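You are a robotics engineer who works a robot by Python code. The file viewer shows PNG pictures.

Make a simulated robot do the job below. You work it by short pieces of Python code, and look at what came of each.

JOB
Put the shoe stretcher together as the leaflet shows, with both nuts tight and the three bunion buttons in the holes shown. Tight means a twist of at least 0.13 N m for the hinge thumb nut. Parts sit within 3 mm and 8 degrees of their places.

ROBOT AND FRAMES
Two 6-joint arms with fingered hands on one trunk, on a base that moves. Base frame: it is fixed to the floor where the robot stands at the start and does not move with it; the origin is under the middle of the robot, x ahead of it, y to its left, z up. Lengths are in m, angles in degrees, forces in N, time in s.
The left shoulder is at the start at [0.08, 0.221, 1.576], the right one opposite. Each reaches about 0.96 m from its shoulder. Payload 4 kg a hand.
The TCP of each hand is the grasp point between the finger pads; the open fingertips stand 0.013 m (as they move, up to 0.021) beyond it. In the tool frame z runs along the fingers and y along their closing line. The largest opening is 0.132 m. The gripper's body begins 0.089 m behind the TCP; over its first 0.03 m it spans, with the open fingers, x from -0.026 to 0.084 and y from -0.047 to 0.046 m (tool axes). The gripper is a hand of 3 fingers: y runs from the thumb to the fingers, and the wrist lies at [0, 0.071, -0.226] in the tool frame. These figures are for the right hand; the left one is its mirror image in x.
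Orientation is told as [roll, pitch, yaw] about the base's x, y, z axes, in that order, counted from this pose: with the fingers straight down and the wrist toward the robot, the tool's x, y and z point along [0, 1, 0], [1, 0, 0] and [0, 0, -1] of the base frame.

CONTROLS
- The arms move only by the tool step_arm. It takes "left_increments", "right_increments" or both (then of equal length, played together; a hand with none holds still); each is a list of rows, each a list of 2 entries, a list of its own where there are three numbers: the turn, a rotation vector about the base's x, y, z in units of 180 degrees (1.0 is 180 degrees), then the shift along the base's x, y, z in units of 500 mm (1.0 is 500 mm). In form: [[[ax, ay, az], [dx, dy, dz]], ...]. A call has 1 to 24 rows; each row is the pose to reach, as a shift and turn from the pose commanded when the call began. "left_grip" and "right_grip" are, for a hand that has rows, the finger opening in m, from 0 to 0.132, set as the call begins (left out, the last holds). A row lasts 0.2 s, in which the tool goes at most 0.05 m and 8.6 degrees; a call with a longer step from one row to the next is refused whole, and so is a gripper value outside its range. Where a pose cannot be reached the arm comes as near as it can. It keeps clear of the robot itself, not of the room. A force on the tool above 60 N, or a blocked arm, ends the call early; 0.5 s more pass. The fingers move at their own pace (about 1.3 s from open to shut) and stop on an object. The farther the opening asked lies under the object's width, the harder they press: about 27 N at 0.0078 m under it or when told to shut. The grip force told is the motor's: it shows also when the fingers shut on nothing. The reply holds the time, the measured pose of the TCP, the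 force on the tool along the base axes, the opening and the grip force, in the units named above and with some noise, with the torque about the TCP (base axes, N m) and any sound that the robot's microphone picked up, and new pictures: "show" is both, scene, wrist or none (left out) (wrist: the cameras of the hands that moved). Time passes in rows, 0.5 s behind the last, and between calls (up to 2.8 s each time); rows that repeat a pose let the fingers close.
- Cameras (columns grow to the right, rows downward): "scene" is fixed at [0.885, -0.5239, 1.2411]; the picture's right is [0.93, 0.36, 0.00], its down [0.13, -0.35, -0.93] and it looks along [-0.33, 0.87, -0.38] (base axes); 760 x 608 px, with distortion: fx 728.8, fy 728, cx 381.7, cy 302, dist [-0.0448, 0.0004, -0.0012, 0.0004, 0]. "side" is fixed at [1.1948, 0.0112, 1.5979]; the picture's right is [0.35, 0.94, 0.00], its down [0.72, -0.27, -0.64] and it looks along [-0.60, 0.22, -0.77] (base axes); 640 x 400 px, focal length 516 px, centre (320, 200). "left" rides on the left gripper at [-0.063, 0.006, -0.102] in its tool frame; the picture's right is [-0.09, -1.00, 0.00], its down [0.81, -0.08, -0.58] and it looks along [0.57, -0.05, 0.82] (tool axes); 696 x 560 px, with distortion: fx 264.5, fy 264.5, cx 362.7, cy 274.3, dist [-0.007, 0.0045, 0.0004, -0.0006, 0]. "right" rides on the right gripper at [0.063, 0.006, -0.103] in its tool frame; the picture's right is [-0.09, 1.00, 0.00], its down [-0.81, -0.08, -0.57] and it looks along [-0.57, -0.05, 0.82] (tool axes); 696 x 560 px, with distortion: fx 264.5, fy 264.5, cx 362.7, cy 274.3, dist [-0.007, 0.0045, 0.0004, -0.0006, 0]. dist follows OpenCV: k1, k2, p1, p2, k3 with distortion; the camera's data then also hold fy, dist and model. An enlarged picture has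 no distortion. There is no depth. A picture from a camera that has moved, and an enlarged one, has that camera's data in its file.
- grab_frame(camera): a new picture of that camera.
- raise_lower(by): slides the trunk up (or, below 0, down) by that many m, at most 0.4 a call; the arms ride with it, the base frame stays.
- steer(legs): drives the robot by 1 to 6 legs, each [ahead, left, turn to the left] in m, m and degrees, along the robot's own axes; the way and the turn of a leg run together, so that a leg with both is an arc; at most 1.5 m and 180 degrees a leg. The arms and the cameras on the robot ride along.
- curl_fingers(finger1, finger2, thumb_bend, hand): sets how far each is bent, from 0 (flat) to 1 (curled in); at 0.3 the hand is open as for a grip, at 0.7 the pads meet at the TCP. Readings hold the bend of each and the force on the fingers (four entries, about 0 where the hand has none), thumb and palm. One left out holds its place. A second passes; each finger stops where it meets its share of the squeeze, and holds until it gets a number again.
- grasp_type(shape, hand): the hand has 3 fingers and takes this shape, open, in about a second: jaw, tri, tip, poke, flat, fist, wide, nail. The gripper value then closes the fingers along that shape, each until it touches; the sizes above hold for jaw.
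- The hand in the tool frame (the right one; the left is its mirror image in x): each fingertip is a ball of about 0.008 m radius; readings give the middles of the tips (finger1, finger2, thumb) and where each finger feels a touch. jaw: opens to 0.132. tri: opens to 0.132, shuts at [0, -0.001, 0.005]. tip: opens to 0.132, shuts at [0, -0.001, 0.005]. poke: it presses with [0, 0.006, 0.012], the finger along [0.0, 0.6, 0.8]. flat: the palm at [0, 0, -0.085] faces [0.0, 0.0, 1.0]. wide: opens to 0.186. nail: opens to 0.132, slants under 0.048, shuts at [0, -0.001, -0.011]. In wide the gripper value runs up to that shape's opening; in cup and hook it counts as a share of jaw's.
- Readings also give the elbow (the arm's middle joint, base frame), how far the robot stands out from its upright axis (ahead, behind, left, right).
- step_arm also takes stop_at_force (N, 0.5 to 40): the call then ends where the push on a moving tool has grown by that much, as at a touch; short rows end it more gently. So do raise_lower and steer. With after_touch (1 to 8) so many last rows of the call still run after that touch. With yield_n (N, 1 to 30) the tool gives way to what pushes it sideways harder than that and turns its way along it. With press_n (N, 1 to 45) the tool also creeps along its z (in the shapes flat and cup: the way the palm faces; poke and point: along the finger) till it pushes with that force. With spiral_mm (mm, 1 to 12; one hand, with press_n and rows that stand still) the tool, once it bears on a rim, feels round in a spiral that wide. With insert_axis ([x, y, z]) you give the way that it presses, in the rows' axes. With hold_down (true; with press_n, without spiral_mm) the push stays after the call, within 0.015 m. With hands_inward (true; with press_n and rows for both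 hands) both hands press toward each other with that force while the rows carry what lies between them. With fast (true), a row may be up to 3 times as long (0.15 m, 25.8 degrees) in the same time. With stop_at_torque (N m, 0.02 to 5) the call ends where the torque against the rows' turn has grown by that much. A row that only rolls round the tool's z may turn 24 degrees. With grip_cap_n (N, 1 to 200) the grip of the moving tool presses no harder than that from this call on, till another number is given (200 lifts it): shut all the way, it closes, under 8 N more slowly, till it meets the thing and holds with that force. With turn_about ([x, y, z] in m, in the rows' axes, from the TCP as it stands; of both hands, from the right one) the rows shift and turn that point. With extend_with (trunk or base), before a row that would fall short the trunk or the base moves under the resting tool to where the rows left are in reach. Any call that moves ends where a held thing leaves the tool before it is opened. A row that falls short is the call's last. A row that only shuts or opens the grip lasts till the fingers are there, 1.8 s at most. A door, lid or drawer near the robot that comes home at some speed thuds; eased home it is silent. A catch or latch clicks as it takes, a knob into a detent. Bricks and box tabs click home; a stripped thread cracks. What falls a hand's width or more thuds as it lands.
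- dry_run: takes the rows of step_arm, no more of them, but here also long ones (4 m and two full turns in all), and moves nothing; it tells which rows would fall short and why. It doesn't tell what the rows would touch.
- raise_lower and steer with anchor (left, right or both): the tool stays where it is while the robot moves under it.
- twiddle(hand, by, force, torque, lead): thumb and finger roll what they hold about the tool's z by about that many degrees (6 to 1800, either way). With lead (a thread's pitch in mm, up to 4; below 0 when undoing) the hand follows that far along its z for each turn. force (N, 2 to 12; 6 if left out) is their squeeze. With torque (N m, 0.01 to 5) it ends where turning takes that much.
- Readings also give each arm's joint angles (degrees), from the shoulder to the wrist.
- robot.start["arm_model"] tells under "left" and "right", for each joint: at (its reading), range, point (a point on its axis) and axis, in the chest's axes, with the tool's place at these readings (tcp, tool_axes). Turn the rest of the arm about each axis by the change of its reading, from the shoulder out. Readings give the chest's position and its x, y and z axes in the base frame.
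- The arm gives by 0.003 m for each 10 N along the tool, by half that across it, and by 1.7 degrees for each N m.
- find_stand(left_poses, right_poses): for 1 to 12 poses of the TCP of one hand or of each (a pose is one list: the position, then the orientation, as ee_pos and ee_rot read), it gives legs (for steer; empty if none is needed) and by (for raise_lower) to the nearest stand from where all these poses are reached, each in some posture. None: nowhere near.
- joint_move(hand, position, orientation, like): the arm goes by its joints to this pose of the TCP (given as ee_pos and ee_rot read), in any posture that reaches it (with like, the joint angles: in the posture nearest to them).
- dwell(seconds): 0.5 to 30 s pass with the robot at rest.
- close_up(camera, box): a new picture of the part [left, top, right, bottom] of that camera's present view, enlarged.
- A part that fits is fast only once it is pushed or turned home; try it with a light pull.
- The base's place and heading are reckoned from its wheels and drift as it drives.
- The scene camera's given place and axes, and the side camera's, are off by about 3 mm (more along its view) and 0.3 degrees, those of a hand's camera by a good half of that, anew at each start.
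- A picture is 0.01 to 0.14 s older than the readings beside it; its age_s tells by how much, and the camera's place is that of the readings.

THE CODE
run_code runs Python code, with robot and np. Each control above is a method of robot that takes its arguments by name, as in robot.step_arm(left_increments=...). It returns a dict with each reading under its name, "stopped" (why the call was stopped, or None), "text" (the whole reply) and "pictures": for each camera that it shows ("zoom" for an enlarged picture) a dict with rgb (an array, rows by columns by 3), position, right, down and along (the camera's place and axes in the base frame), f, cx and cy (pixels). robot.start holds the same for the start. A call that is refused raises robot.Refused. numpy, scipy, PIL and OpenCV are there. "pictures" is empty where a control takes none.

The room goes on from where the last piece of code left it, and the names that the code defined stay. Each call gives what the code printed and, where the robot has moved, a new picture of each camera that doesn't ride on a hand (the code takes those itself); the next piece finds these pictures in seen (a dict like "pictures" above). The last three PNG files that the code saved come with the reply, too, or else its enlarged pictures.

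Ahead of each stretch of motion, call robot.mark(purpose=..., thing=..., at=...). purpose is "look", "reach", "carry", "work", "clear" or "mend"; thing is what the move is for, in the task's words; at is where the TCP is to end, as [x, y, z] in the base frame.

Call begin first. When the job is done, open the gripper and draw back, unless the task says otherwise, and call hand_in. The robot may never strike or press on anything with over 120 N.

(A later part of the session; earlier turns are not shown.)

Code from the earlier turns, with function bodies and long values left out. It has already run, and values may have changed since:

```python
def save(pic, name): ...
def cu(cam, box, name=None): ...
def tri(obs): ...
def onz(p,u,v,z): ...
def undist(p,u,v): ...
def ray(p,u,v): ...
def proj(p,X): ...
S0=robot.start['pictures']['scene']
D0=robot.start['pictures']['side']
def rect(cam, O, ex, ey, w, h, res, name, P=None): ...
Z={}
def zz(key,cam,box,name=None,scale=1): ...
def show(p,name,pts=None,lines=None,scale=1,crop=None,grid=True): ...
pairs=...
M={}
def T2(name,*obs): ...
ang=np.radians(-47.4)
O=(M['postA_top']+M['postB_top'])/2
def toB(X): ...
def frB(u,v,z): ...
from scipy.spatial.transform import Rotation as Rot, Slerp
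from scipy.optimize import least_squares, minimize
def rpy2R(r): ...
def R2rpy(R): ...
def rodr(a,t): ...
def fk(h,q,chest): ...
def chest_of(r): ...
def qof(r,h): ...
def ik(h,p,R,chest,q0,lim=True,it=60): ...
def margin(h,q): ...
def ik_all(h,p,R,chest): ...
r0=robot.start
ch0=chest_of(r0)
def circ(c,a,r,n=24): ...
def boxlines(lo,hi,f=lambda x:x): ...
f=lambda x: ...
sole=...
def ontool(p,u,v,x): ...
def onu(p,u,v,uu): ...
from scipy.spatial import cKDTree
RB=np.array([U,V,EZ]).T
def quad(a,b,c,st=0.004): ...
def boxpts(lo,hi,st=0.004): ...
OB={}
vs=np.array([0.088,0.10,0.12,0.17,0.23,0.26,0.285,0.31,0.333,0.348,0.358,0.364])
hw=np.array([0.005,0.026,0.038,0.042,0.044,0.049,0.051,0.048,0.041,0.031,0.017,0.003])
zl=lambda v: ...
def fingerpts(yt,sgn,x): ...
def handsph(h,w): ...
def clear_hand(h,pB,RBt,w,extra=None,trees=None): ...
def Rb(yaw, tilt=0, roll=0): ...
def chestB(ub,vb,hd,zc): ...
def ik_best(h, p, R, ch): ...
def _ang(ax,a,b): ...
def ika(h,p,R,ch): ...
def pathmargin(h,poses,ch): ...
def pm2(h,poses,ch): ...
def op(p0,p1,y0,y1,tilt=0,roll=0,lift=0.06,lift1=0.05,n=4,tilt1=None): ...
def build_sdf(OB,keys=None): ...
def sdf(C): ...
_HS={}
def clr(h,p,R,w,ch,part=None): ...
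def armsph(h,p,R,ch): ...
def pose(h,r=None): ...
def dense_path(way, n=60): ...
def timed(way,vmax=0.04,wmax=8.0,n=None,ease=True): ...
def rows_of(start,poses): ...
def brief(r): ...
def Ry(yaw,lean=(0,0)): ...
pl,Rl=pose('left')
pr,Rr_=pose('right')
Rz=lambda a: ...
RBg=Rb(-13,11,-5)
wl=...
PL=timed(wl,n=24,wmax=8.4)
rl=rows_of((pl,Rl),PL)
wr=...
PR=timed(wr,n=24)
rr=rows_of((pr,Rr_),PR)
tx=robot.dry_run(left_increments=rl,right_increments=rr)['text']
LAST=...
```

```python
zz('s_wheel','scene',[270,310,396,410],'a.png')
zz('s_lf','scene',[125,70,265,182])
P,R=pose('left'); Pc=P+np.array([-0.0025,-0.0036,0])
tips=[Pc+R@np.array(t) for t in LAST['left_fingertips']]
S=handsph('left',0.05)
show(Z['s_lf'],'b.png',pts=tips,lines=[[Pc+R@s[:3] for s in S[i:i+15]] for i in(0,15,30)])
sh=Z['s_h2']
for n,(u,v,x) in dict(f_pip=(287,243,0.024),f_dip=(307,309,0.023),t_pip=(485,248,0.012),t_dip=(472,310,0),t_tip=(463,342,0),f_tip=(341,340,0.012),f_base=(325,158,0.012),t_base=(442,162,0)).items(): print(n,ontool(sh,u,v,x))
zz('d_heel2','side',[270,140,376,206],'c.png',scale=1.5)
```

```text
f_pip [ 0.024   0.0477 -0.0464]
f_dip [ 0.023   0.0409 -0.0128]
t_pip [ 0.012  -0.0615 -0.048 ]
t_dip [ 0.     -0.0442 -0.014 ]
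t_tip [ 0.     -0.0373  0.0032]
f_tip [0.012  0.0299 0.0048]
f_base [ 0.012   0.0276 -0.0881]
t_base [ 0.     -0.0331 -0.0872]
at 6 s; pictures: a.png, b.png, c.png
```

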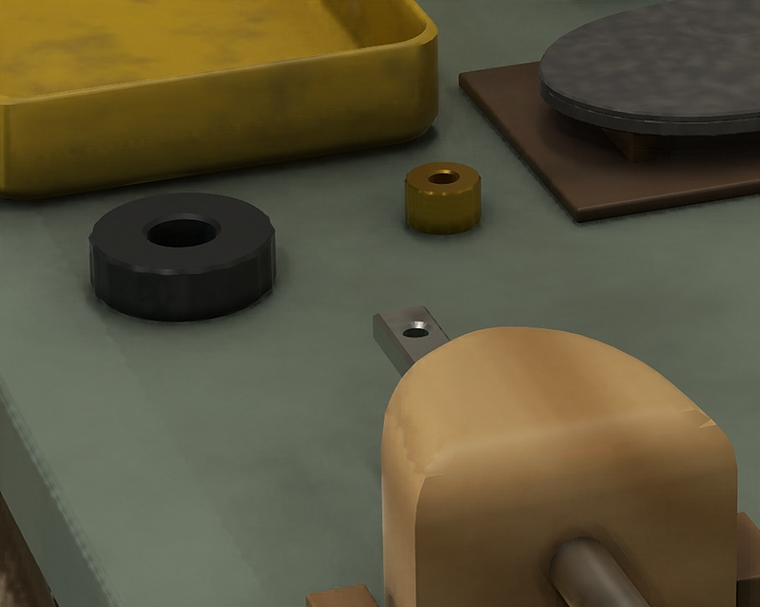

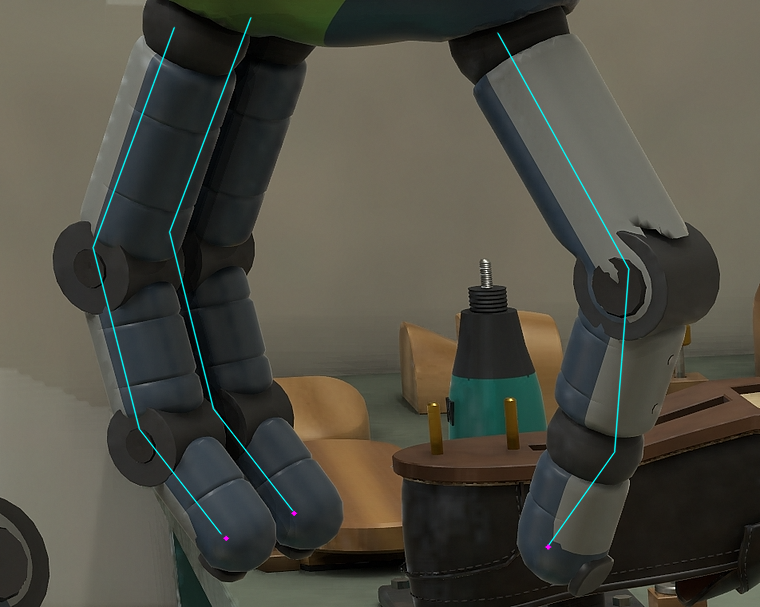

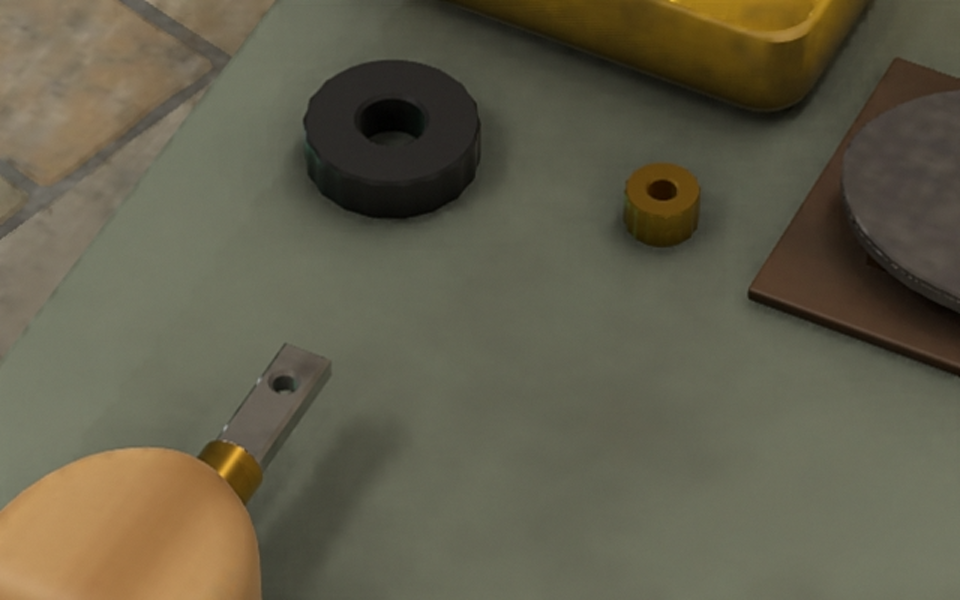

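```python
T2('wheel',('s_wheel',184,229),('d_heel2',392/1.5,119/1.5)); T2('nut1',('s_wheel',444,177),('d_heel2',662/1.5,189/1.5)); T2('tang_hole',('s_wheel',415,329),('d_heel2',284/1.5,382/1.5))
T2('tang_c1',('s_wheel',378,312),('d_heel2',287/1.5,343/1.5));T2('tang_c2',('s_wheel',420,305),('d_heel2',326/1.5,357/1.5))
for k in('wheel','nut1','tang_hole','tang_c1','tang_c2'): print(k,toB(M[k]))
def leg_to(ub,vb,hd):
    x,y,a=LAST['robot x, y, heading']; T=frB(ub,vb,0)+OFF; th=np.radians(hd+np.degrees(ang)-a)
    d=Rz(-a)@(T-[x,y,0])
    if abs(th)<1e-4: return [float(d[0]),float(d[1]),0.0]
    Vm=np.array([[np.sin(th)/th,-(1-np.cos(th))/th],[(1-np.cos(th))/th,np.sin(th)/th]])
    s=np.linalg.solve(Vm,d[:2]); return [float(s[0]),float(s[1]),float(np.degrees(th))]
OFF=np.array([0.002,0.003,0])
leg=leg_to(-0.49,-0.20,90); print(leg)
robot.mark(purpose='reach',thing='the toe halves',at=frB(-0.37,0.28,1.075).tolist())
LAST=robot.steer(legs=[leg]); brief(LAST)
print(toB(np.r_[LAST['robot x, y, heading'][:2],0]),toB(pose('left')[0]),toB(pose('right')[0]))
L1=robot.grab_frame(camera='left')['pictures']['left'];R1=robot.grab_frame(camera='right')['pictures']['right']
save(L1,'a.png');save(R1,'b.png')
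```

```text
wheel [0.4635 0.271  0.8133] [1.3, 1.3]
nut1 [0.5045 0.3229 0.8105] [1.4, 1.4]
tang_hole [0.5454 0.2158 0.8289] [1.1, 1.1]
tang_c1 [0.535  0.2202 0.829 ] [1.2, 1.2]
tang_c2 [0.5415 0.227  0.8286] [1.2, 1.2]
wheel [-0.287  -0.0223  0.8133]
nut1 [-0.2974  0.043   0.8105]
tang_hole [-0.1909  0.0007  0.8289]
tang_c1 [-0.2012 -0.0041  0.829 ]
tang_c2 [-0.2018  0.0054  0.8286]
[0.30006190922306225, 0.21293838187963154, 42.5]
t 9.2 stopped None
  left [0.4364, 0.6854, 1.0915] [0.0, -0.3, -135.7] F [0.5, -2.0, 0.1] M [0.03, 0.03, -0.01] w 0.0503 g 0.0 q [-19.9, -8.6, 0.0, 125.0, -13.5, -78.8, -161.0]
  right [0.629, 0.5365, 1.0786] [11.3, -5.0, -59.6] F [0.1, 0.5, -0.4] M [-0.01, 0.02, 0.03] w 0.0479 g 0.0 q [-10.0, -2.9, 0.0, 117.1, 28.1, -90.0, 114.4]
  base [0.1975, 0.2988, 43.5] chest z 1.576
[-0.4875 -0.1993  0.    ] [-0.6103  0.2383  1.0915] [-0.3704  0.2793  1.0786]
at 9 s; pictures: scene, side, a.png, b.png
```

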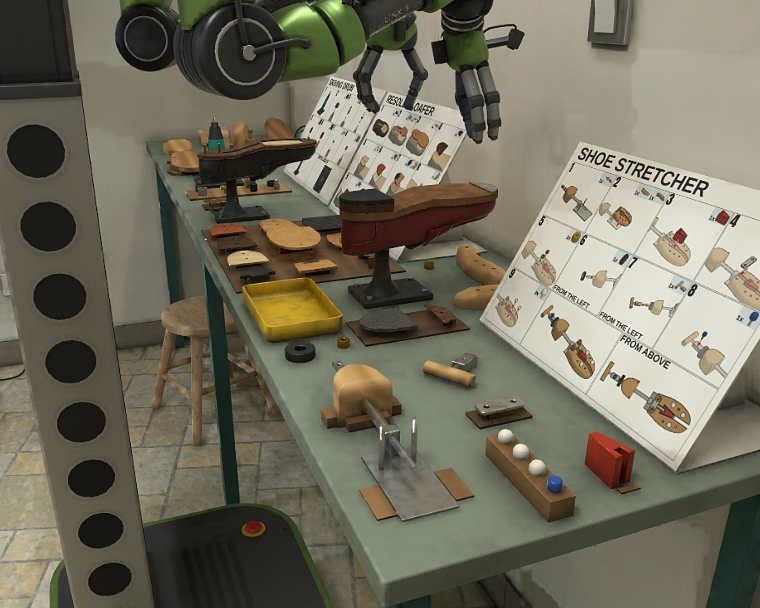

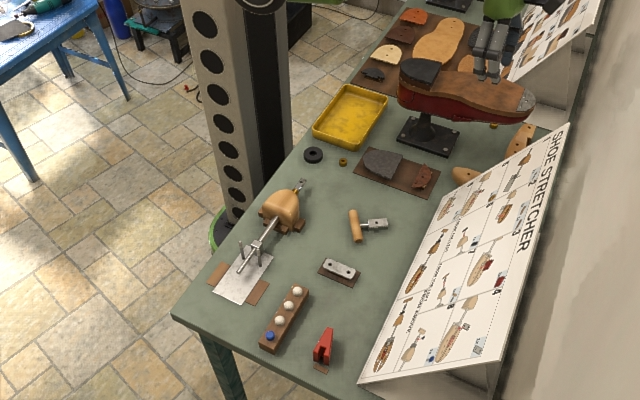

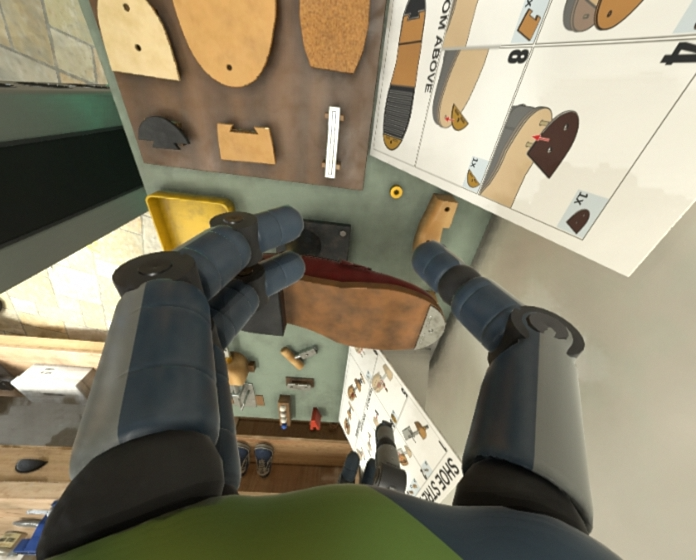

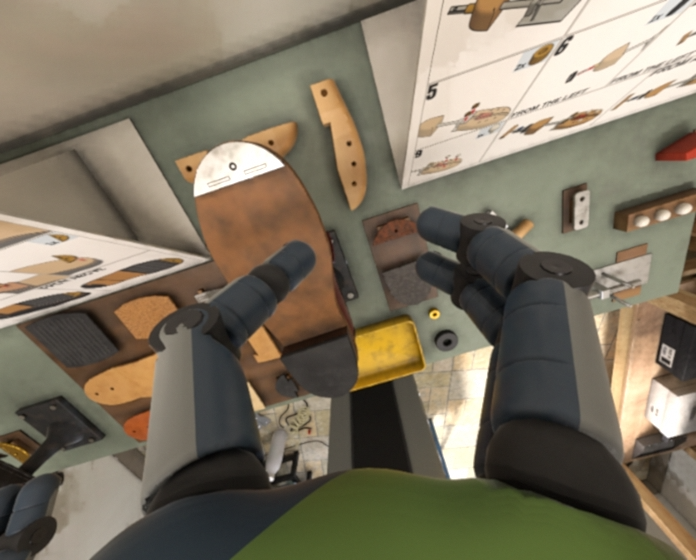

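```python
zz('r1_B','right',[270,65,450,215],'a.png')
zz('r1_A','right',[160,110,310,230],'b.png')
zz('l1_A','left',[335,140,485,260],'c.png')
```

```text
at 9 s; pictures: a.png, b.png, c.png
```

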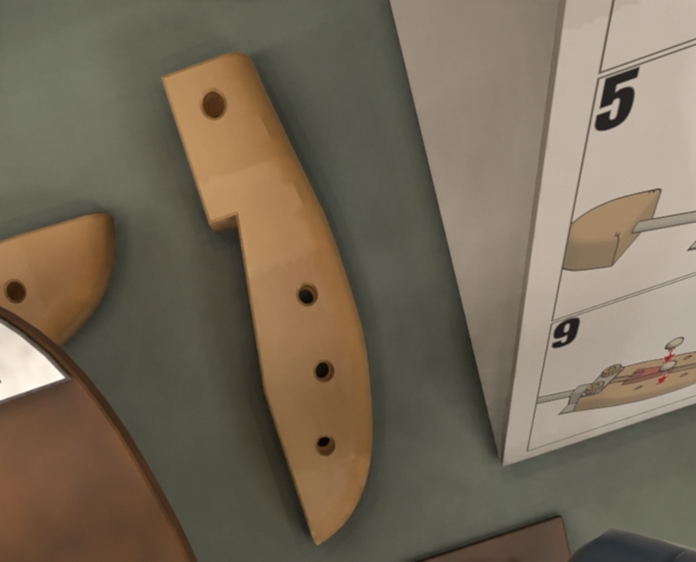

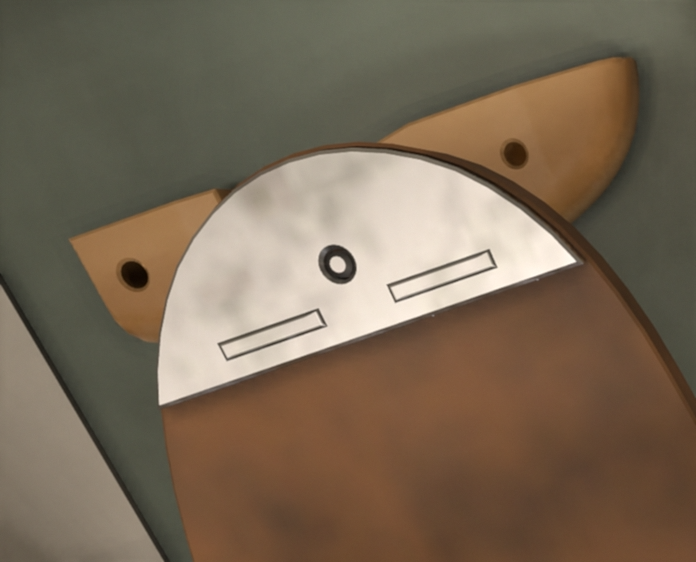

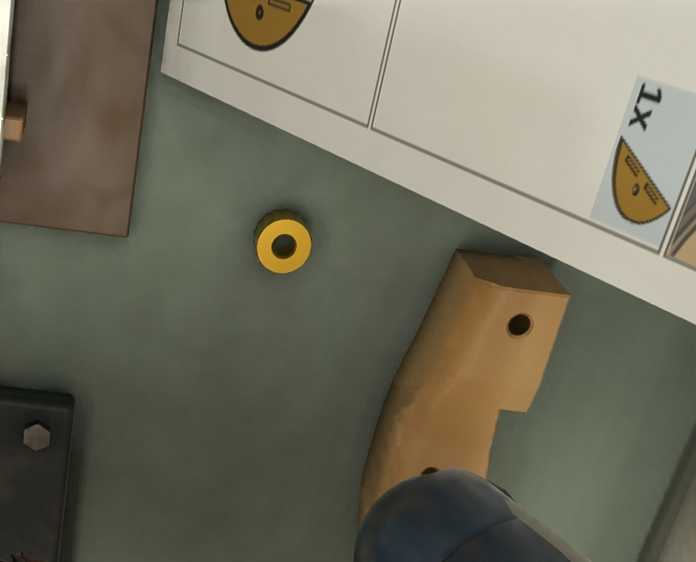

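```python
zz('r1_fr','right',[550,160,696,310],'a.png')
zz('s_t1','scene',[345,40,515,176],'b.png')
zz('d_t1','side',[440,20,546,86],'c.png',scale=1.5)
zz('r1_w','right',[370,270,486,363])
```

```text
at 9 s; pictures: a.png, b.png, c.png
```

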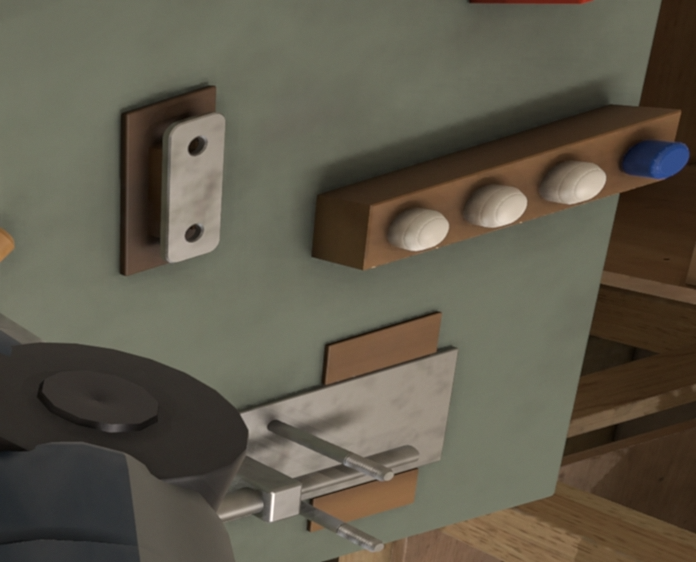

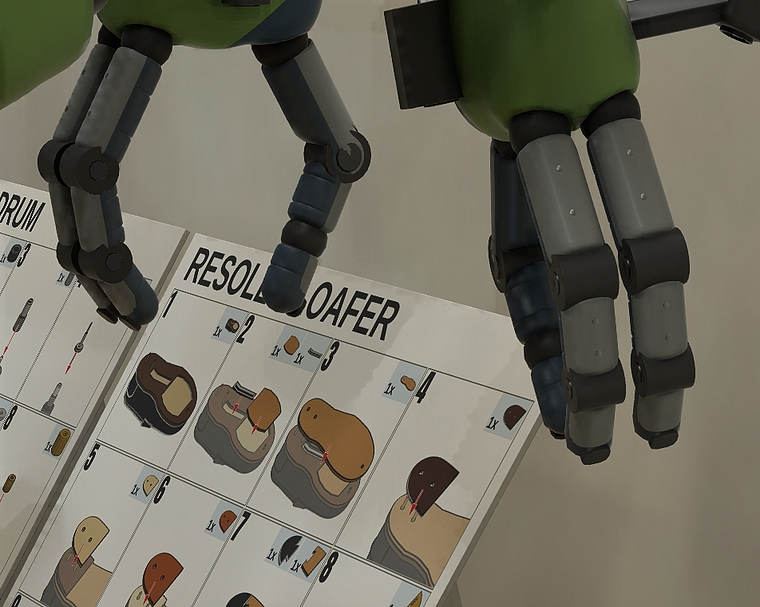

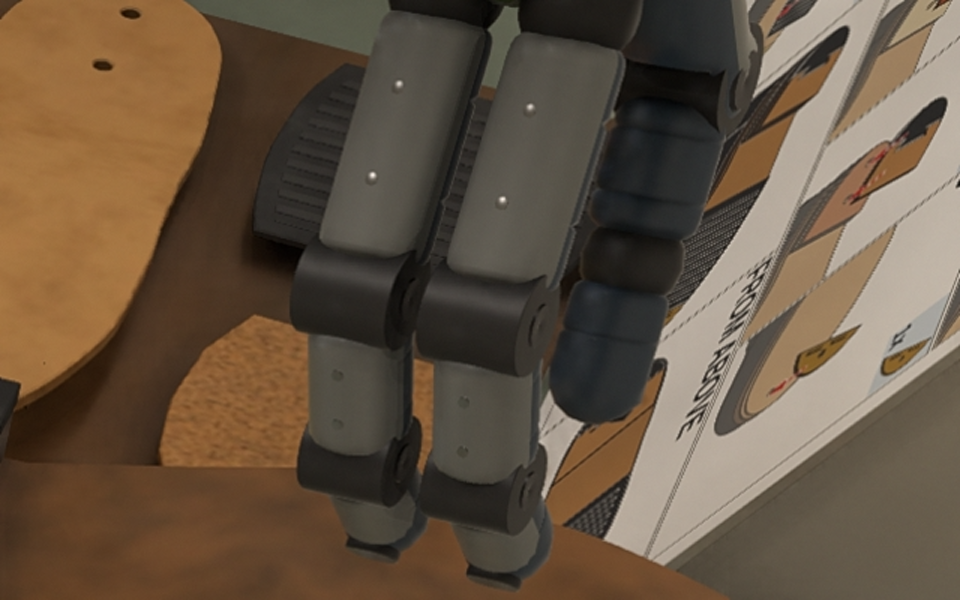

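```python
OBS=[]; TIPS={}; STAND={}; SHOT={}
def camof(key):
    p=Z[key]
    if np.allclose(p['position'],S0['position'],atol=1e-3): return 'scene'
    if np.allclose(p['position'],D0['position'],atol=1e-3): return 'side'
    return 'left' if key.startswith('l') else 'right'
def ob(name,*obs,sig=1.2):
    for k,u,v in obs: OBS.append((name,k,float(u),float(v),sig))
for k,(a,b) in pairs.items(): ob(k,('s_fr',*a),('d_fr',*b),sig=1.5)
ob('toeA_hinge',('s_toe',372,135),('d_toe',490,60),('l_toe',191,441),('r1_A',134,274),('l1_A',519,324))
ob('toeA_h1',('s_toe',428,217),('d_toe',426,150));ob('toeA_h2',('s_toe',474,241),('d_toe',416,190))
ob('toeA_h3',('s_toe',534,263),('r1_A',514,153),('r1_B',15,291))
ob('toeB_h3',('s_toe',436,392),('d_toe',171,304),('r1_B',326,445));ob('toeB_h2',('s_toe',526,390),('r1_B',324,370))
ob('nut2',('s_toe',145,228),('l_toe',470,241),('l1_A',284,246))
ob('bolt1',('s_toe',26,317),('d_toe',94,81),('l1_A',37,437),sig=2);ob('bolt2',('s_toe',116,392),('d_toe',49,175),sig=2)
ob('hp1',('s_plate',432,433),('d_plate',173,286),('r1_fr',194,233));ob('hp2',('s_plate',595,399),('d_plate',255,321),('r1_fr',197,145))
ob('hole_handle',('s_plate',297,144),('d_plate',380,100))
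ob('shoe_screw',('s_shoe',624,103),('d_shoe',453,195),('r1_A',337,263))
ob('shoe_pl2',('s_shoe',643,128),('d_shoe',419,231),('r1_A',583,263),sig=2.5)
ob('wheel',('s_wheel',184,229),('d_heel2',392/1.5,119/1.5));ob('nut1',('s_wheel',444,177),('d_heel2',662/1.5,189/1.5));ob('tang_hole',('s_wheel',415,329),('d_heel2',284/1.5,382/1.5))
ob('plate_fr',('r_under',428,180),sig=2);ob('padA',('r_under',351,217),sig=2);ob('padA2',('r_under',248,74),sig=2)
ob('postB_top',('r1_fr',387,476),sig=2);ob('postA_top',('r1_fr',378,546),sig=2);ob('plate_fl',('r1_fr',457,347),sig=2);ob('padB',('r1_fr',440,312),sig=2);ob('padB2',('r1_fr',326,345),sig=2)
ob('rack1',('s_btn',469,475),('d_btn',108,331),sig=1.5);ob('rack2',('s_btn',612,437),('d_btn',189,368),sig=1.5);ob('rack3',('s_btn',101,96),('d_btn',303,17),('r1_fr',366,269),sig=1.5)
ob('w_b1',('s_wedge',386,303),('d_wedge',229,221),sig=2.5);ob('w_tip1',('s_wedge',210,153),('d_wedge',315,73),sig=2)
ob('lfBL',('s_toe',449,574),('r1_B',503,464),sig=2);ob('lfBR',('s_lf2',276,366),('d_lf2',81,352),sig=2)
for k in('l_toe','r_under'): STAND[k]=0
for k in('r1_A','r1_B','r1_fr','r1_w','l1_A'): STAND[k]=1
def tipob(h,i,r,stand,*obs,sig=5):
    P,R=pose(h,r); n='tip%d'%len(TIPS); TIPS[n]=(P+R@np.array(r[h+'_fingertips'][i]),stand); ob(n,*obs,sig=sig)
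tipob('right',2,r0,0,('s_hand',243,522),sig=2);tipob('right',1,r0,0,('s_hand',478,581),('d_hand',352/1.5,560/1.5),sig=2);tipob('right',0,r0,0,('s_hand',501,562),('d_hand',396/1.5,550/1.5),sig=2)
tipob('left',2,LAST,1,('s_t1',283,293),sig=3);tipob('left',1,LAST,1,('s_t1',137,306),sig=3)
tipob('right',2,LAST,1,('d_t1',600/1.5,377/1.5),sig=4);tipob('right',1,LAST,1,('s_t1',590,437),('d_t1',385/1.5,510/1.5),sig=4);tipob('right',0,LAST,1,('s_t1',657,421),('d_t1',506/1.5,538/1.5),sig=4)
PIV=frB(-0.2,0.1,0.8)
CAL={'scene':np.zeros(6),'side':np.zeros(6),'left':np.zeros(6),'right':np.zeros(6),0:np.zeros(4),1:np.zeros(4)}
def s2w(X,st,C=None):
    c=(C or CAL)[st]; return (np.asarray(X)-PIV)@Rz(c[3]).T+PIV+c[:3]*1e-3
def w2s(X,st,C=None):
    c=(C or CAL)[st]; return (np.asarray(X)-PIV-c[:3]*1e-3)@Rz(c[3])+PIV
def shotid(k): return tuple(np.round(Z[k]['position'],4))
def corr(p,cam,st=None,C=None,noise=None):
    C=C or CAL; c=C[cam] if noise is None else C[cam]+noise
    Rc=np.array([p['right'],p['down'],p['along']]).T; Rc=Rot.from_matrix(Rc).as_matrix()
    pos=np.array(p['position'])+Rc@c[:3]*1e-3; Rc=Rc@Rot.from_rotvec(c[3:],degrees=True).as_matrix()
    if cam in('left','right'): pos=s2w(pos,st,C); Rc=Rz(C[st][3])@Rc
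    q=dict(p); q.update(position=pos,right=Rc[:,0],down=Rc[:,1],along=Rc[:,2]); return q
NOISE={}
def C_(k): return corr(Z[k],camof(k),STAND.get(k),noise=NOISE.get(shotid(k)))
def adjust(verbose=True):
    global CAL
    keys=list(CAL.keys()); names=sorted({o[0] for o in OBS if o[0] not in TIPS}); shots=sorted({o[1] for o in OBS})
    hs=sorted({shotid(k) for k in shots if camof(k) in('left','right')})
    cams={k:camof(k) for k in shots}; sid={k:shotid(k) for k in shots}
    X0=np.array([tri([(C_(o[1]),o[2],o[3]) for o in OBS if o[0]==n])[0] for n in names]); ni={n:i for i,n in enumerate(names)}
    x0=np.r_[np.concatenate([CAL[k] for k in keys]),np.zeros(6*len(hs)),np.zeros(X0.size)]
    byshot={k:[o for o in OBS if o[1]==k] for k in shots}
    def unpack(x):
        C={};i=0
        for k in keys: n=len(CAL[k]);C[k]=x[i:i+n];i+=n
        N={s:x[i+6*j:i+6*j+6] for j,s in enumerate(hs)};i+=6*len(hs)
        return C,N,X0+x[i:].reshape(-1,3)*1e-3
    def res(x,det=False):
        C,N,X=unpack(x); r=[];D=[]
        for k in shots:
            p=corr(Z[k],cams[k],STAND.get(k),C,N.get(sid[k])); L=byshot[k]
            P=np.array([s2w(*TIPS[o[0]],C) if o[0] in TIPS else X[ni[o[0]]] for o in L])
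            e=proj(p,P)-np.array([o[2:4] for o in L]); r.append((e/np.array([o[4] for o in L])[:,None]).ravel())
            if det: D+=[(o[0],k,ee.round(1),o[4]) for o,ee in zip(L,e)]
        for k in keys:
            sg={'scene':[3,3,5,.3,.3,.3],'side':[3,3,5,.3,.3,.3],'left':[1.7,1.7,2.5,.17,.17,.17],'right':[1.7,1.7,2.5,.17,.17,.17],0:[3,3,0.7,.15]}.get(k,[20,20,0.7,1.5])
            r.append(C[k]/sg)
        for s in hs: r.append(N[s]/[.4,.4,.4,.1,.1,.1])
        return D if det else np.concatenate(r)
    s=least_squares(res,x0,loss='soft_l1',f_scale=2)
    C,N,X=unpack(s.x); CAL={k:C[k].copy() for k in keys}; NOISE.update(N)
    for n in names: M[n]=X[ni[n]]
    print('cost',s.cost,len(s.fun))
    for k in keys: print(k,CAL[k].round(2))
    if verbose:
        for d in res(s.x,True):
            if np.abs(d[2]).max()>1.8*d[3]: print('  ',d)
    return names
names=adjust()
for n in names: print(f'{n:12s}',toB(M[n]))
```

```text
cost 21.303006808439726 260
scene [ 0.81  0.7  -0.11  0.19  0.12 -0.34]
side [ 0.78 -0.71 -1.84 -0.16  0.19  0.  ]
left [ 1.33  0.58 -0.14 -0.01  0.13  0.11]
right [-1.13  0.17 -2.26 -0.15 -0.07 -0.05]
0 [-1.1  -0.89 -0.04 -0.02]
1 [ 3.09  4.77  0.03 -0.2 ]
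   ('tip6', 's_t1', array([-4.4, -7.8]), 4)
bolt1        [-0.4843  0.2304  0.8167]
bolt2        [-0.4231  0.2303  0.8159]
hole_handle  [-0.1769  0.1739  0.8137]
hp1          [-0.0514  0.1367  0.8168]
hp2          [-0.0515  0.1728  0.8168]
lfBL         [-0.3016  0.2665  0.8053]
lfBR         [0.1182 0.2651 0.8045]
nut1         [-0.2974  0.0475  0.8113]
nut2         [-0.5573  0.3022  0.8116]
padA         [ 0.0727 -0.0467  0.8016]
padA2        [ 0.023  -0.0464  0.8017]
padB         [0.0729 0.0544 0.8015]
padB2        [0.0232 0.0548 0.8015]
plate_br     [-0.0285 -0.0252  0.8022]
plate_fl     [0.0827 0.0334 0.8021]
plate_fr     [ 0.0824 -0.0254  0.8021]
postA_bot    [ 0.0004 -0.0139  0.8027]
postA_top    [-0.     -0.0141  0.8556]
postB_top    [0.     0.022  0.8554]
rack1        [0.1337 0.1    0.8231]
rack2        [0.1334 0.1276 0.8228]
rack3        [0.014  0.1003 0.8233]
rodend       [0.0416 0.0041 0.8256]
shoe_pl2     [-0.411   0.337   0.9723]
shoe_screw   [-0.4478  0.3486  0.974 ]
tang_hole    [-0.191   0.0049  0.8295]
toeA_h1      [-0.4928  0.3635  0.8281]
toeA_h2      [-0.4682  0.3652  0.8283]
toeA_h3      [-0.4455  0.3721  0.8282]
toeA_hinge   [-0.5491  0.3745  0.8354]
toeB_h2      [-0.357   0.3189  0.828 ]
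toeB_h3      [-0.364   0.2956  0.8282]
w_b1         [0.1138 0.1875 0.8376]
w_tip1       [0.0673 0.189  0.8372]
wheel        [-0.2872 -0.0179  0.8136]
at 9 s; pictures: none, as the robot has not moved
```

```python
ST=1
def wpose(h,r=None):
    P,R=pose(h,r); return s2w(P,ST),Rz(CAL[ST][3])@R
def bpose(h,r=None):
    P,R=wpose(h,r); return toB(P),RB.T@R
def fB(X): X=np.asarray(X,float); return O+X@RB.T
def hz(key,cam,box,name=None,scale=1):
    zz(key,cam,box,name,scale); STAND[key]=ST; return C_(key)
def tipcircs(p,h,r=None,rad=0.009):
    P,R=wpose(h,r); T=[P+R@np.array(t) for t in (r or LAST)[h+'_fingertips']]
    return T,[circ(t,t-p['position'],rad) for t in T]
p=hz('r1_tip','right',[255,170,495,330]); T,L=tipcircs(p,'right'); show(p,'a.png',pts=T,lines=L)
p=hz('l1_tip','left',[240,170,480,330]); T,L=tipcircs(p,'left'); show(p,'b.png',pts=T,lines=L)
Z['r1_full']=R1;STAND['r1_full']=1;Z['l1_full']=L1;STAND['l1_full']=1
def obz(k,u,v,z): return toB(onz(C_(k),u,v,z))
def t3(*obs): X,r=tri([(C_(k),u,v) for k,u,v in obs]); return toB(X),r
Z['S0']=S0;Z['D0']=D0
print('lf2TR',t3(('s_far',690,53),('d_far',812/1.5,77/1.5),('l1_full',630,276)))
print('lf2BR',obz('l1_A',161,72,0.8053),obz('r1_full',211,260,0.8053),'base corner',obz('r1_full',130,119,0.803))
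print('lf1TL',t3(('s_lf1',240,136),('d_far',737/1.5,386/1.5)),'base corner',obz('r1_full',362,20,0.803))
print('bench back edge',obz('r1_full',0,160,0.8),obz('r1_full',350,24,0.8))
for q in[(163,77),(240,54),(208,219),(237,213),(263,385),(318,543),(371,420),(325,225)]: print('B',q,obz('r1_B',*q,0.835),obz('r1_B',*q,0.815))
print('B hinge',obz('r1_B',213,103,0.8354),'h1',obz('r1_B',308,294,0.8282))
for q in[(570,295),(528,411),(498,409),(472,283)]: print('A',q,obz('l1_A',*q,0.8354))
print('A low',obz('l1_A',457,250,0.8),obz('l1_A',400,365,0.8),obz('l1_A',360,500,0.8))
for q in[(195,195),(200,230),(215,262),(198,170),(215,148),(240,141),(270,150),(295,172),(318,210),(335,260),(350,330)]: print('shoe',q,obz('r1_full',*q,0.972))
```

```text
lf2TR (array([-0.6021,  0.4089,  1.0652]), [0.7, 0.5, 0.3])
lf2BR [-0.6015  0.2574  0.8053] [-0.6033  0.2562  0.8053] base corner [-0.6008  0.4488  0.803 ]
lf1TL (array([-0.3028,  0.4171,  1.0653]), [0.4, 0.4]) base corner [-0.2997  0.4589  0.803 ]
bench back edge [-0.7777  0.4556  0.8   ] [-0.3135  0.4604  0.8   ]
B (163, 77) [-0.3777  0.4106  0.835 ] [-0.3782  0.4152  0.815 ]
B (240, 54) [-0.3537  0.4094  0.835 ] [-0.3529  0.4139  0.815 ]
B (208, 219) [-0.3782  0.3719  0.835 ] [-0.3788  0.3744  0.815 ]
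B (237, 213) [-0.3689  0.3708  0.835 ] [-0.369   0.3732  0.815 ]
B (263, 385) [-0.3781  0.321   0.835 ] [-0.3787  0.3206  0.815 ]
B (318, 543) [-0.3771  0.2656  0.835 ] [-0.3776  0.2621  0.815 ]
B (371, 420) [-0.3467  0.2994  0.835 ] [-0.3455  0.2977  0.815 ]
B (325, 225) [-0.3435  0.3595  0.835 ] [-0.3421  0.3612  0.815 ]
B hinge [-0.3657  0.4001  0.8354] h1 [-0.3547  0.3427  0.8282]
A (570, 295) [-0.5601  0.3867  0.8354]
A (528, 411) [-0.5217  0.3858  0.8354]
A (498, 409) [-0.5213  0.3761  0.8354]
A (472, 283) [-0.5602  0.3564  0.8354]
A low [-0.559   0.3601  0.8   ] [-0.5181  0.3515  0.8   ] [-0.4648  0.35    0.8   ]
shoe (195, 195) [-0.4857  0.3388  0.972 ]
shoe (200, 230) [-0.4967  0.3133  0.972 ]
shoe (215, 262) [-0.4997  0.2847  0.972 ]
shoe (198, 170) [-0.474  0.354  0.972]
shoe (215, 148) [-0.4546  0.3636  0.972 ]
shoe (240, 141) [-0.4354  0.3624  0.972 ]
shoe (270, 150) [-0.4175  0.3505  0.972 ]
shoe (295, 172) [-0.4061  0.3308  0.972 ]
shoe (318, 210) [-0.3999  0.2984  0.972 ]
shoe (335, 260) [-0.4017  0.2529  0.972 ]
shoe (350, 330) [-0.413   0.1777  0.972 ]
at 9 s; pictures: a.png, b.png
```

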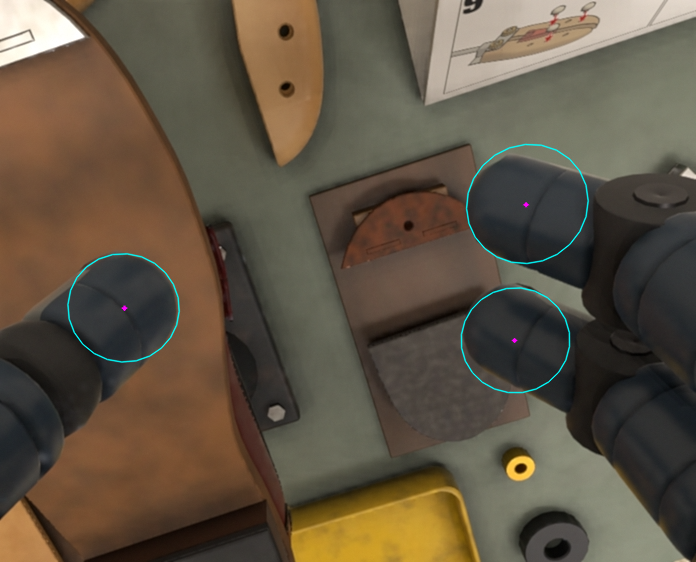

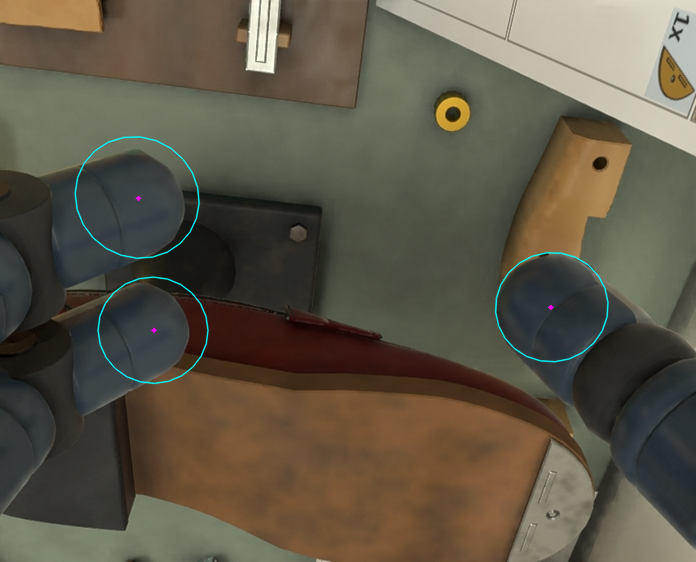

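```python
tipob('left',0,LAST,1,('l1_tip',124,203),sig=6);tipob('left',1,LAST,1,('l1_tip',134,335),sig=6);tipob('left',2,LAST,1,('l1_tip',554,305),sig=6)
tipob('right',0,LAST,1,('r1_tip',527,208),sig=6);tipob('right',1,LAST,1,('r1_tip',517,340),sig=6);tipob('right',2,LAST,1,('r1_tip',124,308),sig=6)
ob('wheel',('r1_tip',556,546));ob('nut1',('r1_tip',520,468));ob('bolt2',('r1_tip',277,413),sig=1.5)
ob('lf2TR',('s_far',690,53),('d_far',812/1.5,77/1.5),('l1_full',630,276),sig=1.5)
names=adjust()
for n in('postA_top','postB_top','toeA_hinge','toeB_h3','nut2','lfBL','plate_fr'): print(n,toB(M[n]))
ZT=0.7995
OB['leaf1']=np.vstack([quad((-0.302,0.264+d,0.801),(0.118,0.264+d,0.801),(-0.303,0.417+d,1.066)) for d in(0,0.005)]+[quad((-0.301,0.266,0.804),(0.118,0.266,0.804),(-0.300,0.459,0.804)),boxpts((-0.215,0.33,0.8),(0.03,0.45,0.9))])
OB['leaf2']=np.vstack([quad((-1.02,0.255+d,0.801),(-0.601,0.255+d,0.801),(-1.02,0.409+d,1.066)) for d in(0,0.005)]+[quad((-0.8,0.257,0.804),(-0.601,0.257,0.804),(-0.8,0.449,0.804)),boxpts((-0.9,0.33,0.8),(-0.687,0.44,0.92))])
sp=[]
for v in np.arange(0.088,0.3645,0.003):
    w=np.interp(v,vs,hw); c=np.interp(v,[0.2,0.3,0.36],[-0.453,-0.451,-0.448]); sp.append(quad((c-w,v+0.004,zl(v)),(c+w,v+0.004,zl(v)),(c-w,v+0.004,0.974),0.004))
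OB['shoe']=np.vstack(sp+[boxpts((-0.495,0.122,0.8),(-0.413,0.241,0.816)),boxpts((-0.47,0.14,0.8),(-0.436,0.18,0.88))])
OB['wall']=quad((-1.0,0.472,0.8),(0.3,0.472,0.8),(-1.0,0.472,1.5),0.008)
OB['board']=boxpts((-0.373,0.075,0.8),(-0.285,0.238,0.82))
SDF=build_sdf(OB); TREES={k:cKDTree(v) for k,v in OB.items()}
_fp=fingerpts
def fingerpts(yt,sgn,x):
    b=np.array([x,sgn*0.031,-0.09]); t=np.array([x,sgn*yt,0.005]); d=t-b; Ln=np.linalg.norm(d)
    bow=np.sqrt(max(0.110**2-Ln**2,0))*(0.40 if sgn>0 else 0.52)
    n=np.array([0,d[2],-d[1]])/Ln*sgn
    pip=b+d*0.45+n*bow; dip=b+d*0.81+n*bow*(0.66 if sgn>0 else 0.45)
    S=[]
    for a,c,ra,rc in((b,pip,0.011,0.013),(pip,dip,0.013,0.011),(dip,t,0.011,0.009)):
        for s in np.linspace(0,1,5): S.append([*(a+(c-a)*s),ra+(rc-ra)*s])
    return S
_HS.clear()
def bchest(r=None):
    c=chest_of(r or LAST); return toB(s2w(c[0],ST)),RB.T@Rz(CAL[ST][3])@c[1]
ch=bchest()
hingeB=obz('r1_B',213,103,0.8354);hingeB[2]=0; dirB=toB(M['toeB_h3'])-hingeB;dirB[2]=0
aB=np.degrees(np.arctan2(dirB[1],dirB[0]))-np.degrees(np.arctan2(0.0025,0.104)); print(hingeB,aB)
hingeA=toB(M['toeA_hinge']);hingeA[2]=0; dA=toB(M['toeA_h3'])-hingeA; aA=np.degrees(np.arctan2(dA[1],dA[0]))+np.degrees(np.arctan2(0.0025,0.104)); print(hingeA,aA)
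dirB=Rz(aB)@[1,0,0];outB=Rz(aB)@[0,1,0]
for s in(0.01,0.015,0.02,0.03,0.05,0.07):
    bb=[]
    for yaw in(-10,-5,0,5,10):
      for tilt in range(-12,21,4):
        for roll in(-10,-5,0,5,10):
            d,q=clr('right',hingeB+s*dirB+outB*0.004+[0,0,0.818],Rb(yaw,tilt,roll),0.048,ch); bb.append((round(float(d.min()),4),yaw,tilt,roll))
    bb.sort(reverse=True); print('B',s,bb[:4],[b for b in bb if b[3]>=0][:2])
p=C_('r1_full'); im=np.asarray(p['rgb']).astype(np.uint8).copy()
show(p,'a.png',pts=fB(OB['shoe'][np.abs(OB['shoe'][:,2]-0.974)<1e-4][::3]),lines=[fB([(-0.302,0.264,0.801),(-0.303,0.417,1.066)]),fB([(-0.601,0.255,0.801),(-0.601,0.409,1.066)])],crop=(60,0,480,400),scale=2)
```

```text
cost 268.48070205823376 284
scene [ 1.17  0.45  0.25  0.17  0.07 -0.41]
side [ 0.4  -0.9  -0.53 -0.17  0.19 -0.05]
left [ 2.58  0.1   1.43 -0.    0.06  0.12]
right [-1.33 -0.09 -2.34 -0.16 -0.07 -0.05]
0 [-0.78 -1.01  0.02 -0.05]
1 [ 2.8   3.84 -0.03 -0.12]
   ('bolt2', 'd_toe', array([-47.3,   8.4]), 2)
   ('bolt2', 'r1_tip', array([  -1.7, -143. ]), 1.5)
   ('tip6', 's_t1', array([-4.1, -7.6]), 4)
   ('bolt2', 's_toe', array([-2.1, -6. ]), 2)
postA_top [ 0.0001 -0.0142  0.8558]
postB_top [0.0001 0.0219 0.8556]
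toeA_hinge [-0.5492  0.3734  0.8353]
toeB_h3 [-0.3639  0.2948  0.8283]
nut2 [-0.5574  0.3014  0.8116]
lfBL [-0.3015  0.2658  0.8055]
plate_fr [ 0.0824 -0.0254  0.8022]
[-0.3658  0.3992  0.    ] -90.32820422604925
[-0.5492  0.3734  0.    ] 0.11164770209344455
B 0.01 [(0.0043, -10, 12, 0), (0.0034, -10, 16, 5), (0.0021, -5, 20, 5), (0.0014, -10, 20, 5)] [(0.0043, -10, 12, 0), (0.0034, -10, 16, 5)]
B 0.015 [(0.0042, -10, 16, 5), (0.0022, -5, 20, 5), (0.0022, -5, 12, 0), (0.0017, -10, 12, 0)] [(0.0042, -10, 16, 5), (0.0022, -5, 20, 5)]
B 0.02 [(0.0022, -10, 16, 5), (0.0021, -10, 8, 0), (0.002, -10, 12, 5), (0.0013, 10, 20, 0)] [(0.0022, -10, 16, 5), (0.0021, -10, 8, 0)]
B 0.03 [(0.0031, -10, 12, 5), (0.0018, -5, 16, 5), (0.0004, -5, 12, 5), (0.0003, -10, 8, 5)] [(0.0031, -10, 12, 5), (0.0018, -5, 16, 5)]
B 0.05 [(0.0013, -10, 8, 5), (0.001, -5, 8, 5), (0.0009, -10, 4, 5), (0.0004, 0, 12, 5)] [(0.0013, -10, 8, 5), (0.001, -5, 8, 5)]
B 0.07 [(-0.0004, 5, 0, 5), (-0.0011, 10, 4, 5), (-0.0024, 10, 0, 5), (-0.0025, -5, -4, 5)] [(-0.0004, 5, 0, 5), (-0.0011, 10, 4, 5)]
at 9 s; pictures: a.png
```

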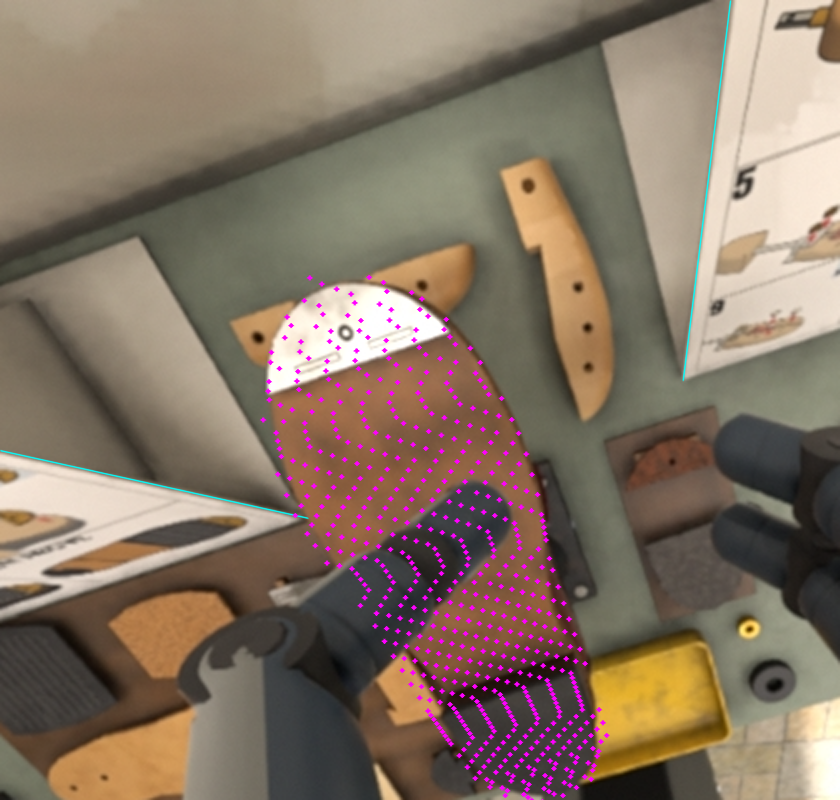

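```python
OBS[:]=[o for o in OBS if not(o[0]=='bolt2' and o[1]=='r1_tip')]
names=adjust(); ch=bchest()
hingeB=obz('r1_B',213,103,0.8354);hingeB[2]=0;hingeA=toB(M['toeA_hinge']);hingeA[2]=0;print(hingeA,hingeB)
pr_=[obz('r1_A',*q,0.972) for q in[(190,550),(165,440),(158,380),(168,290),(200,220),(250,175),(300,152),(355,143),(420,148),(490,177),(550,220),(600,265),(650,330),(695,400)]]+[obz('r1_tip',*q,0.970) for q in[(160,140),(200,230),(225,320)]]
ps_=[obz('d_shoe',*q,0.972) for q in sole]
print(np.array(pr_)[:,:2].T);print(np.array(ps_)[:,:2].T)
vs=np.array([0.092,0.104,0.124,0.175,0.235,0.262,0.29,0.312,0.335,0.35,0.36,0.366]);
uL=np.array([-0.458,-0.479,-0.491,-0.495,-0.498,-0.503,-0.502,-0.498,-0.489,-0.479,-0.466,-0.449]);uR=np.array([-0.448,-0.427,-0.415,-0.411,-0.404,-0.401,-0.399,-0.400,-0.405,-0.415,-0.428,-0.443])
sp=[quad((np.interp(v,vs,uL),v,zl(v-0.004)),(np.interp(v,vs,uR),v,zl(v-0.004)),(np.interp(v,vs,uL),v,0.974),0.004) for v in np.arange(0.092,0.3665,0.002)]
OB['shoe']=np.vstack(sp+[boxpts((-0.495,0.122,0.8),(-0.413,0.241,0.816)),boxpts((-0.47,0.14,0.8),(-0.436,0.18,0.88))])
SDF=build_sdf(OB); TREES={k:cKDTree(v) for k,v in OB.items()}
def handsph(h,w):
    yt=w/2+0.008
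    S=fingerpts(yt,1,0.012)+fingerpts(yt,1,-0.012)+fingerpts(yt,-1,0)
    for y in(-0.02,0,0.02):
        for z in(-0.111,-0.125): S.append([0,y,z,0.029])
    S+=[[-0.031,0,-0.108,0.012],[-0.031,0,-0.126,0.012],[0.070,0.008,-0.112,0.019],[0.075,0.008,-0.12,0.016],[0.045,0.008,-0.118,0.012],[0,-0.028,-0.14,0.018]]
    for s in(0.03,0.055,0.08,0.1): S.append([0,0.071-0.639*s,-0.226+0.769*s,0.036])
    S=np.array(S)
    if h=='left': S[:,0]*=-1
    return S
_HS.clear()
for h,y0 in(('right',0),('right',180),('left',0),('left',180)):
  for dy in(-25,-15,-5,5,15):
    bb=[]
    for s in(0.005,0.015,0.03,0.05):
      for tilt in range(-20,21,4):
        for roll in(-12,-8,-4,0,4,8,12):
            d,q=clr(h,hingeB+s*dirB+outB*0.004+[0,0,0.818],Rb(y0+dy,tilt,roll),0.046,ch); bb.append((round(float(d.min()),4),s,tilt,roll,int(d.argmin())))
    bb.sort(reverse=True); print(h,y0+dy,bb[:3])
```

```text
cost 28.08216580143279 282
scene [ 1.32  0.24  0.63  0.16  0.07 -0.41]
side [ 0.04 -0.71 -0.2  -0.16  0.21 -0.06]
left [2.59 0.1  1.4  0.02 0.07 0.1 ]
right [-1.19 -0.03 -2.54 -0.17 -0.09 -0.07]
0 [-0.78 -0.87  0.03 -0.04]
1 [ 2.85  3.63 -0.04 -0.12]
   ('tip6', 's_t1', array([-4. , -7.9]), 4)
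[-0.5493  0.3733  0.    ] [-0.3657  0.3991  0.    ]
[[-0.4951 -0.489  -0.4849 -0.4759 -0.4656 -0.455  -0.446  -0.4374 -0.4282 -0.4197 -0.4133 -0.4084 -0.4046 -0.4017 -0.4034 -0.402  -0.4048]
 [ 0.3134  0.3313  0.3403  0.3521  0.3598  0.3632  0.3639  0.3625  0.3589  0.352   0.3434  0.3348  0.3229  0.31    0.3056  0.2779  0.2488]]
[[-0.4669 -0.4794 -0.4896 -0.4967 -0.4981 -0.4926 -0.4875 -0.4777 -0.4578 -0.4383 -0.4201 -0.4097 -0.401  -0.4    -0.4016 -0.4073 -0.4032 -0.3978]
 [ 0.1768  0.2036  0.2323  0.2617  0.2861  0.3119  0.3353  0.351   0.3622  0.3629  0.352   0.3373  0.3107  0.2818  0.2577  0.235   0.2088  0.1778]]
right -25 [(0.0096, 0.015, 8, 0, 46), (0.0088, 0.005, 12, 4, 58), (0.0088, 0.005, 12, 0, 46)]
right -15 [(0.0069, 0.005, 12, 0, 58), (0.0063, 0.005, 16, 4, 46), (0.0061, 0.015, 12, 4, 58)]
right -5 [(0.004, 0.005, 20, 4, 46), (0.0039, 0.015, 16, 4, 46), (0.0026, 0.005, 16, 0, 46)]
right 5 [(0.002, 0.005, 20, 0, 46), (0.0017, 0.05, 8, 4, 49), (0.0008, 0.05, 12, 4, 45)]
right 15 [(0.0019, 0.03, 16, 0, 45), (0.001, 0.03, 20, 0, 50), (0.0003, 0.005, 20, -4, 46)]
right 155 [(-0.0032, 0.05, -4, -12, 45), (-0.0042, 0.05, -8, -12, 53), (-0.0055, 0.03, -8, -12, 53)]
right 165 [(0.0019, 0.05, -8, -8, 58), (-0.0002, 0.015, -12, -8, 53), (-0.0008, 0.03, -8, -8, 46)]
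right 175 [(-0.0004, 0.05, -12, -8, 45), (-0.001, 0.03, -8, -4, 58), (-0.0012, 0.05, -4, -4, 59)]
right 185 [(0.0046, 0.005, -8, -8, 56), (0.004, 0.015, -8, -4, 56), (0.0036, 0.005, -12, -4, 58)]
right 195 [(0.0115, 0.015, -4, -4, 58), (0.0103, 0.005, -8, -4, 61), (0.0088, 0.015, -4, -8, 60)]
left -25 [(-0.05, 0.05, 20, 12, 0), (-0.05, 0.05, 20, 8, 0), (-0.05, 0.05, 20, 4, 0)]
left -15 [(-0.05, 0.05, 20, 12, 0), (-0.05, 0.05, 20, 8, 0), (-0.05, 0.05, 20, 4, 0)]
left -5 [(-0.05, 0.05, 20, 12, 0), (-0.05, 0.05, 20, 8, 0), (-0.05, 0.05, 20, 4, 0)]
left 5 [(-0.05, 0.05, 20, 12, 0), (-0.05, 0.05, 20, 8, 0), (-0.05, 0.05, 20, 4, 0)]
left 15 [(-0.05, 0.05, 20, 12, 0), (-0.05, 0.05, 20, 8, 0), (-0.05, 0.05, 20, 4, 0)]
left 155 [(-0.05, 0.05, 20, 12, 0), (-0.05, 0.05, 20, 8, 0), (-0.05, 0.05, 20, 4, 0)]
left 165 [(-0.05, 0.05, 20, 12, 0), (-0.05, 0.05, 20, 8, 0), (-0.05, 0.05, 20, 4, 0)]
left 175 [(-0.05, 0.05, 20, 12, 0), (-0.05, 0.05, 20, 8, 0), (-0.05, 0.05, 20, 4, 0)]
left 185 [(-0.05, 0.05, 20, 12, 0), (-0.05, 0.05, 20, 8, 0), (-0.05, 0.05, 20, 4, 0)]
left 195 [(-0.026, 0.05, -20, 8, 58), (-0.0334, 0.05, -20, 12, 59), (-0.0351, 0.05, -16, 12, 59)]
at 9 s; pictures: none, as the robot has not moved
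```

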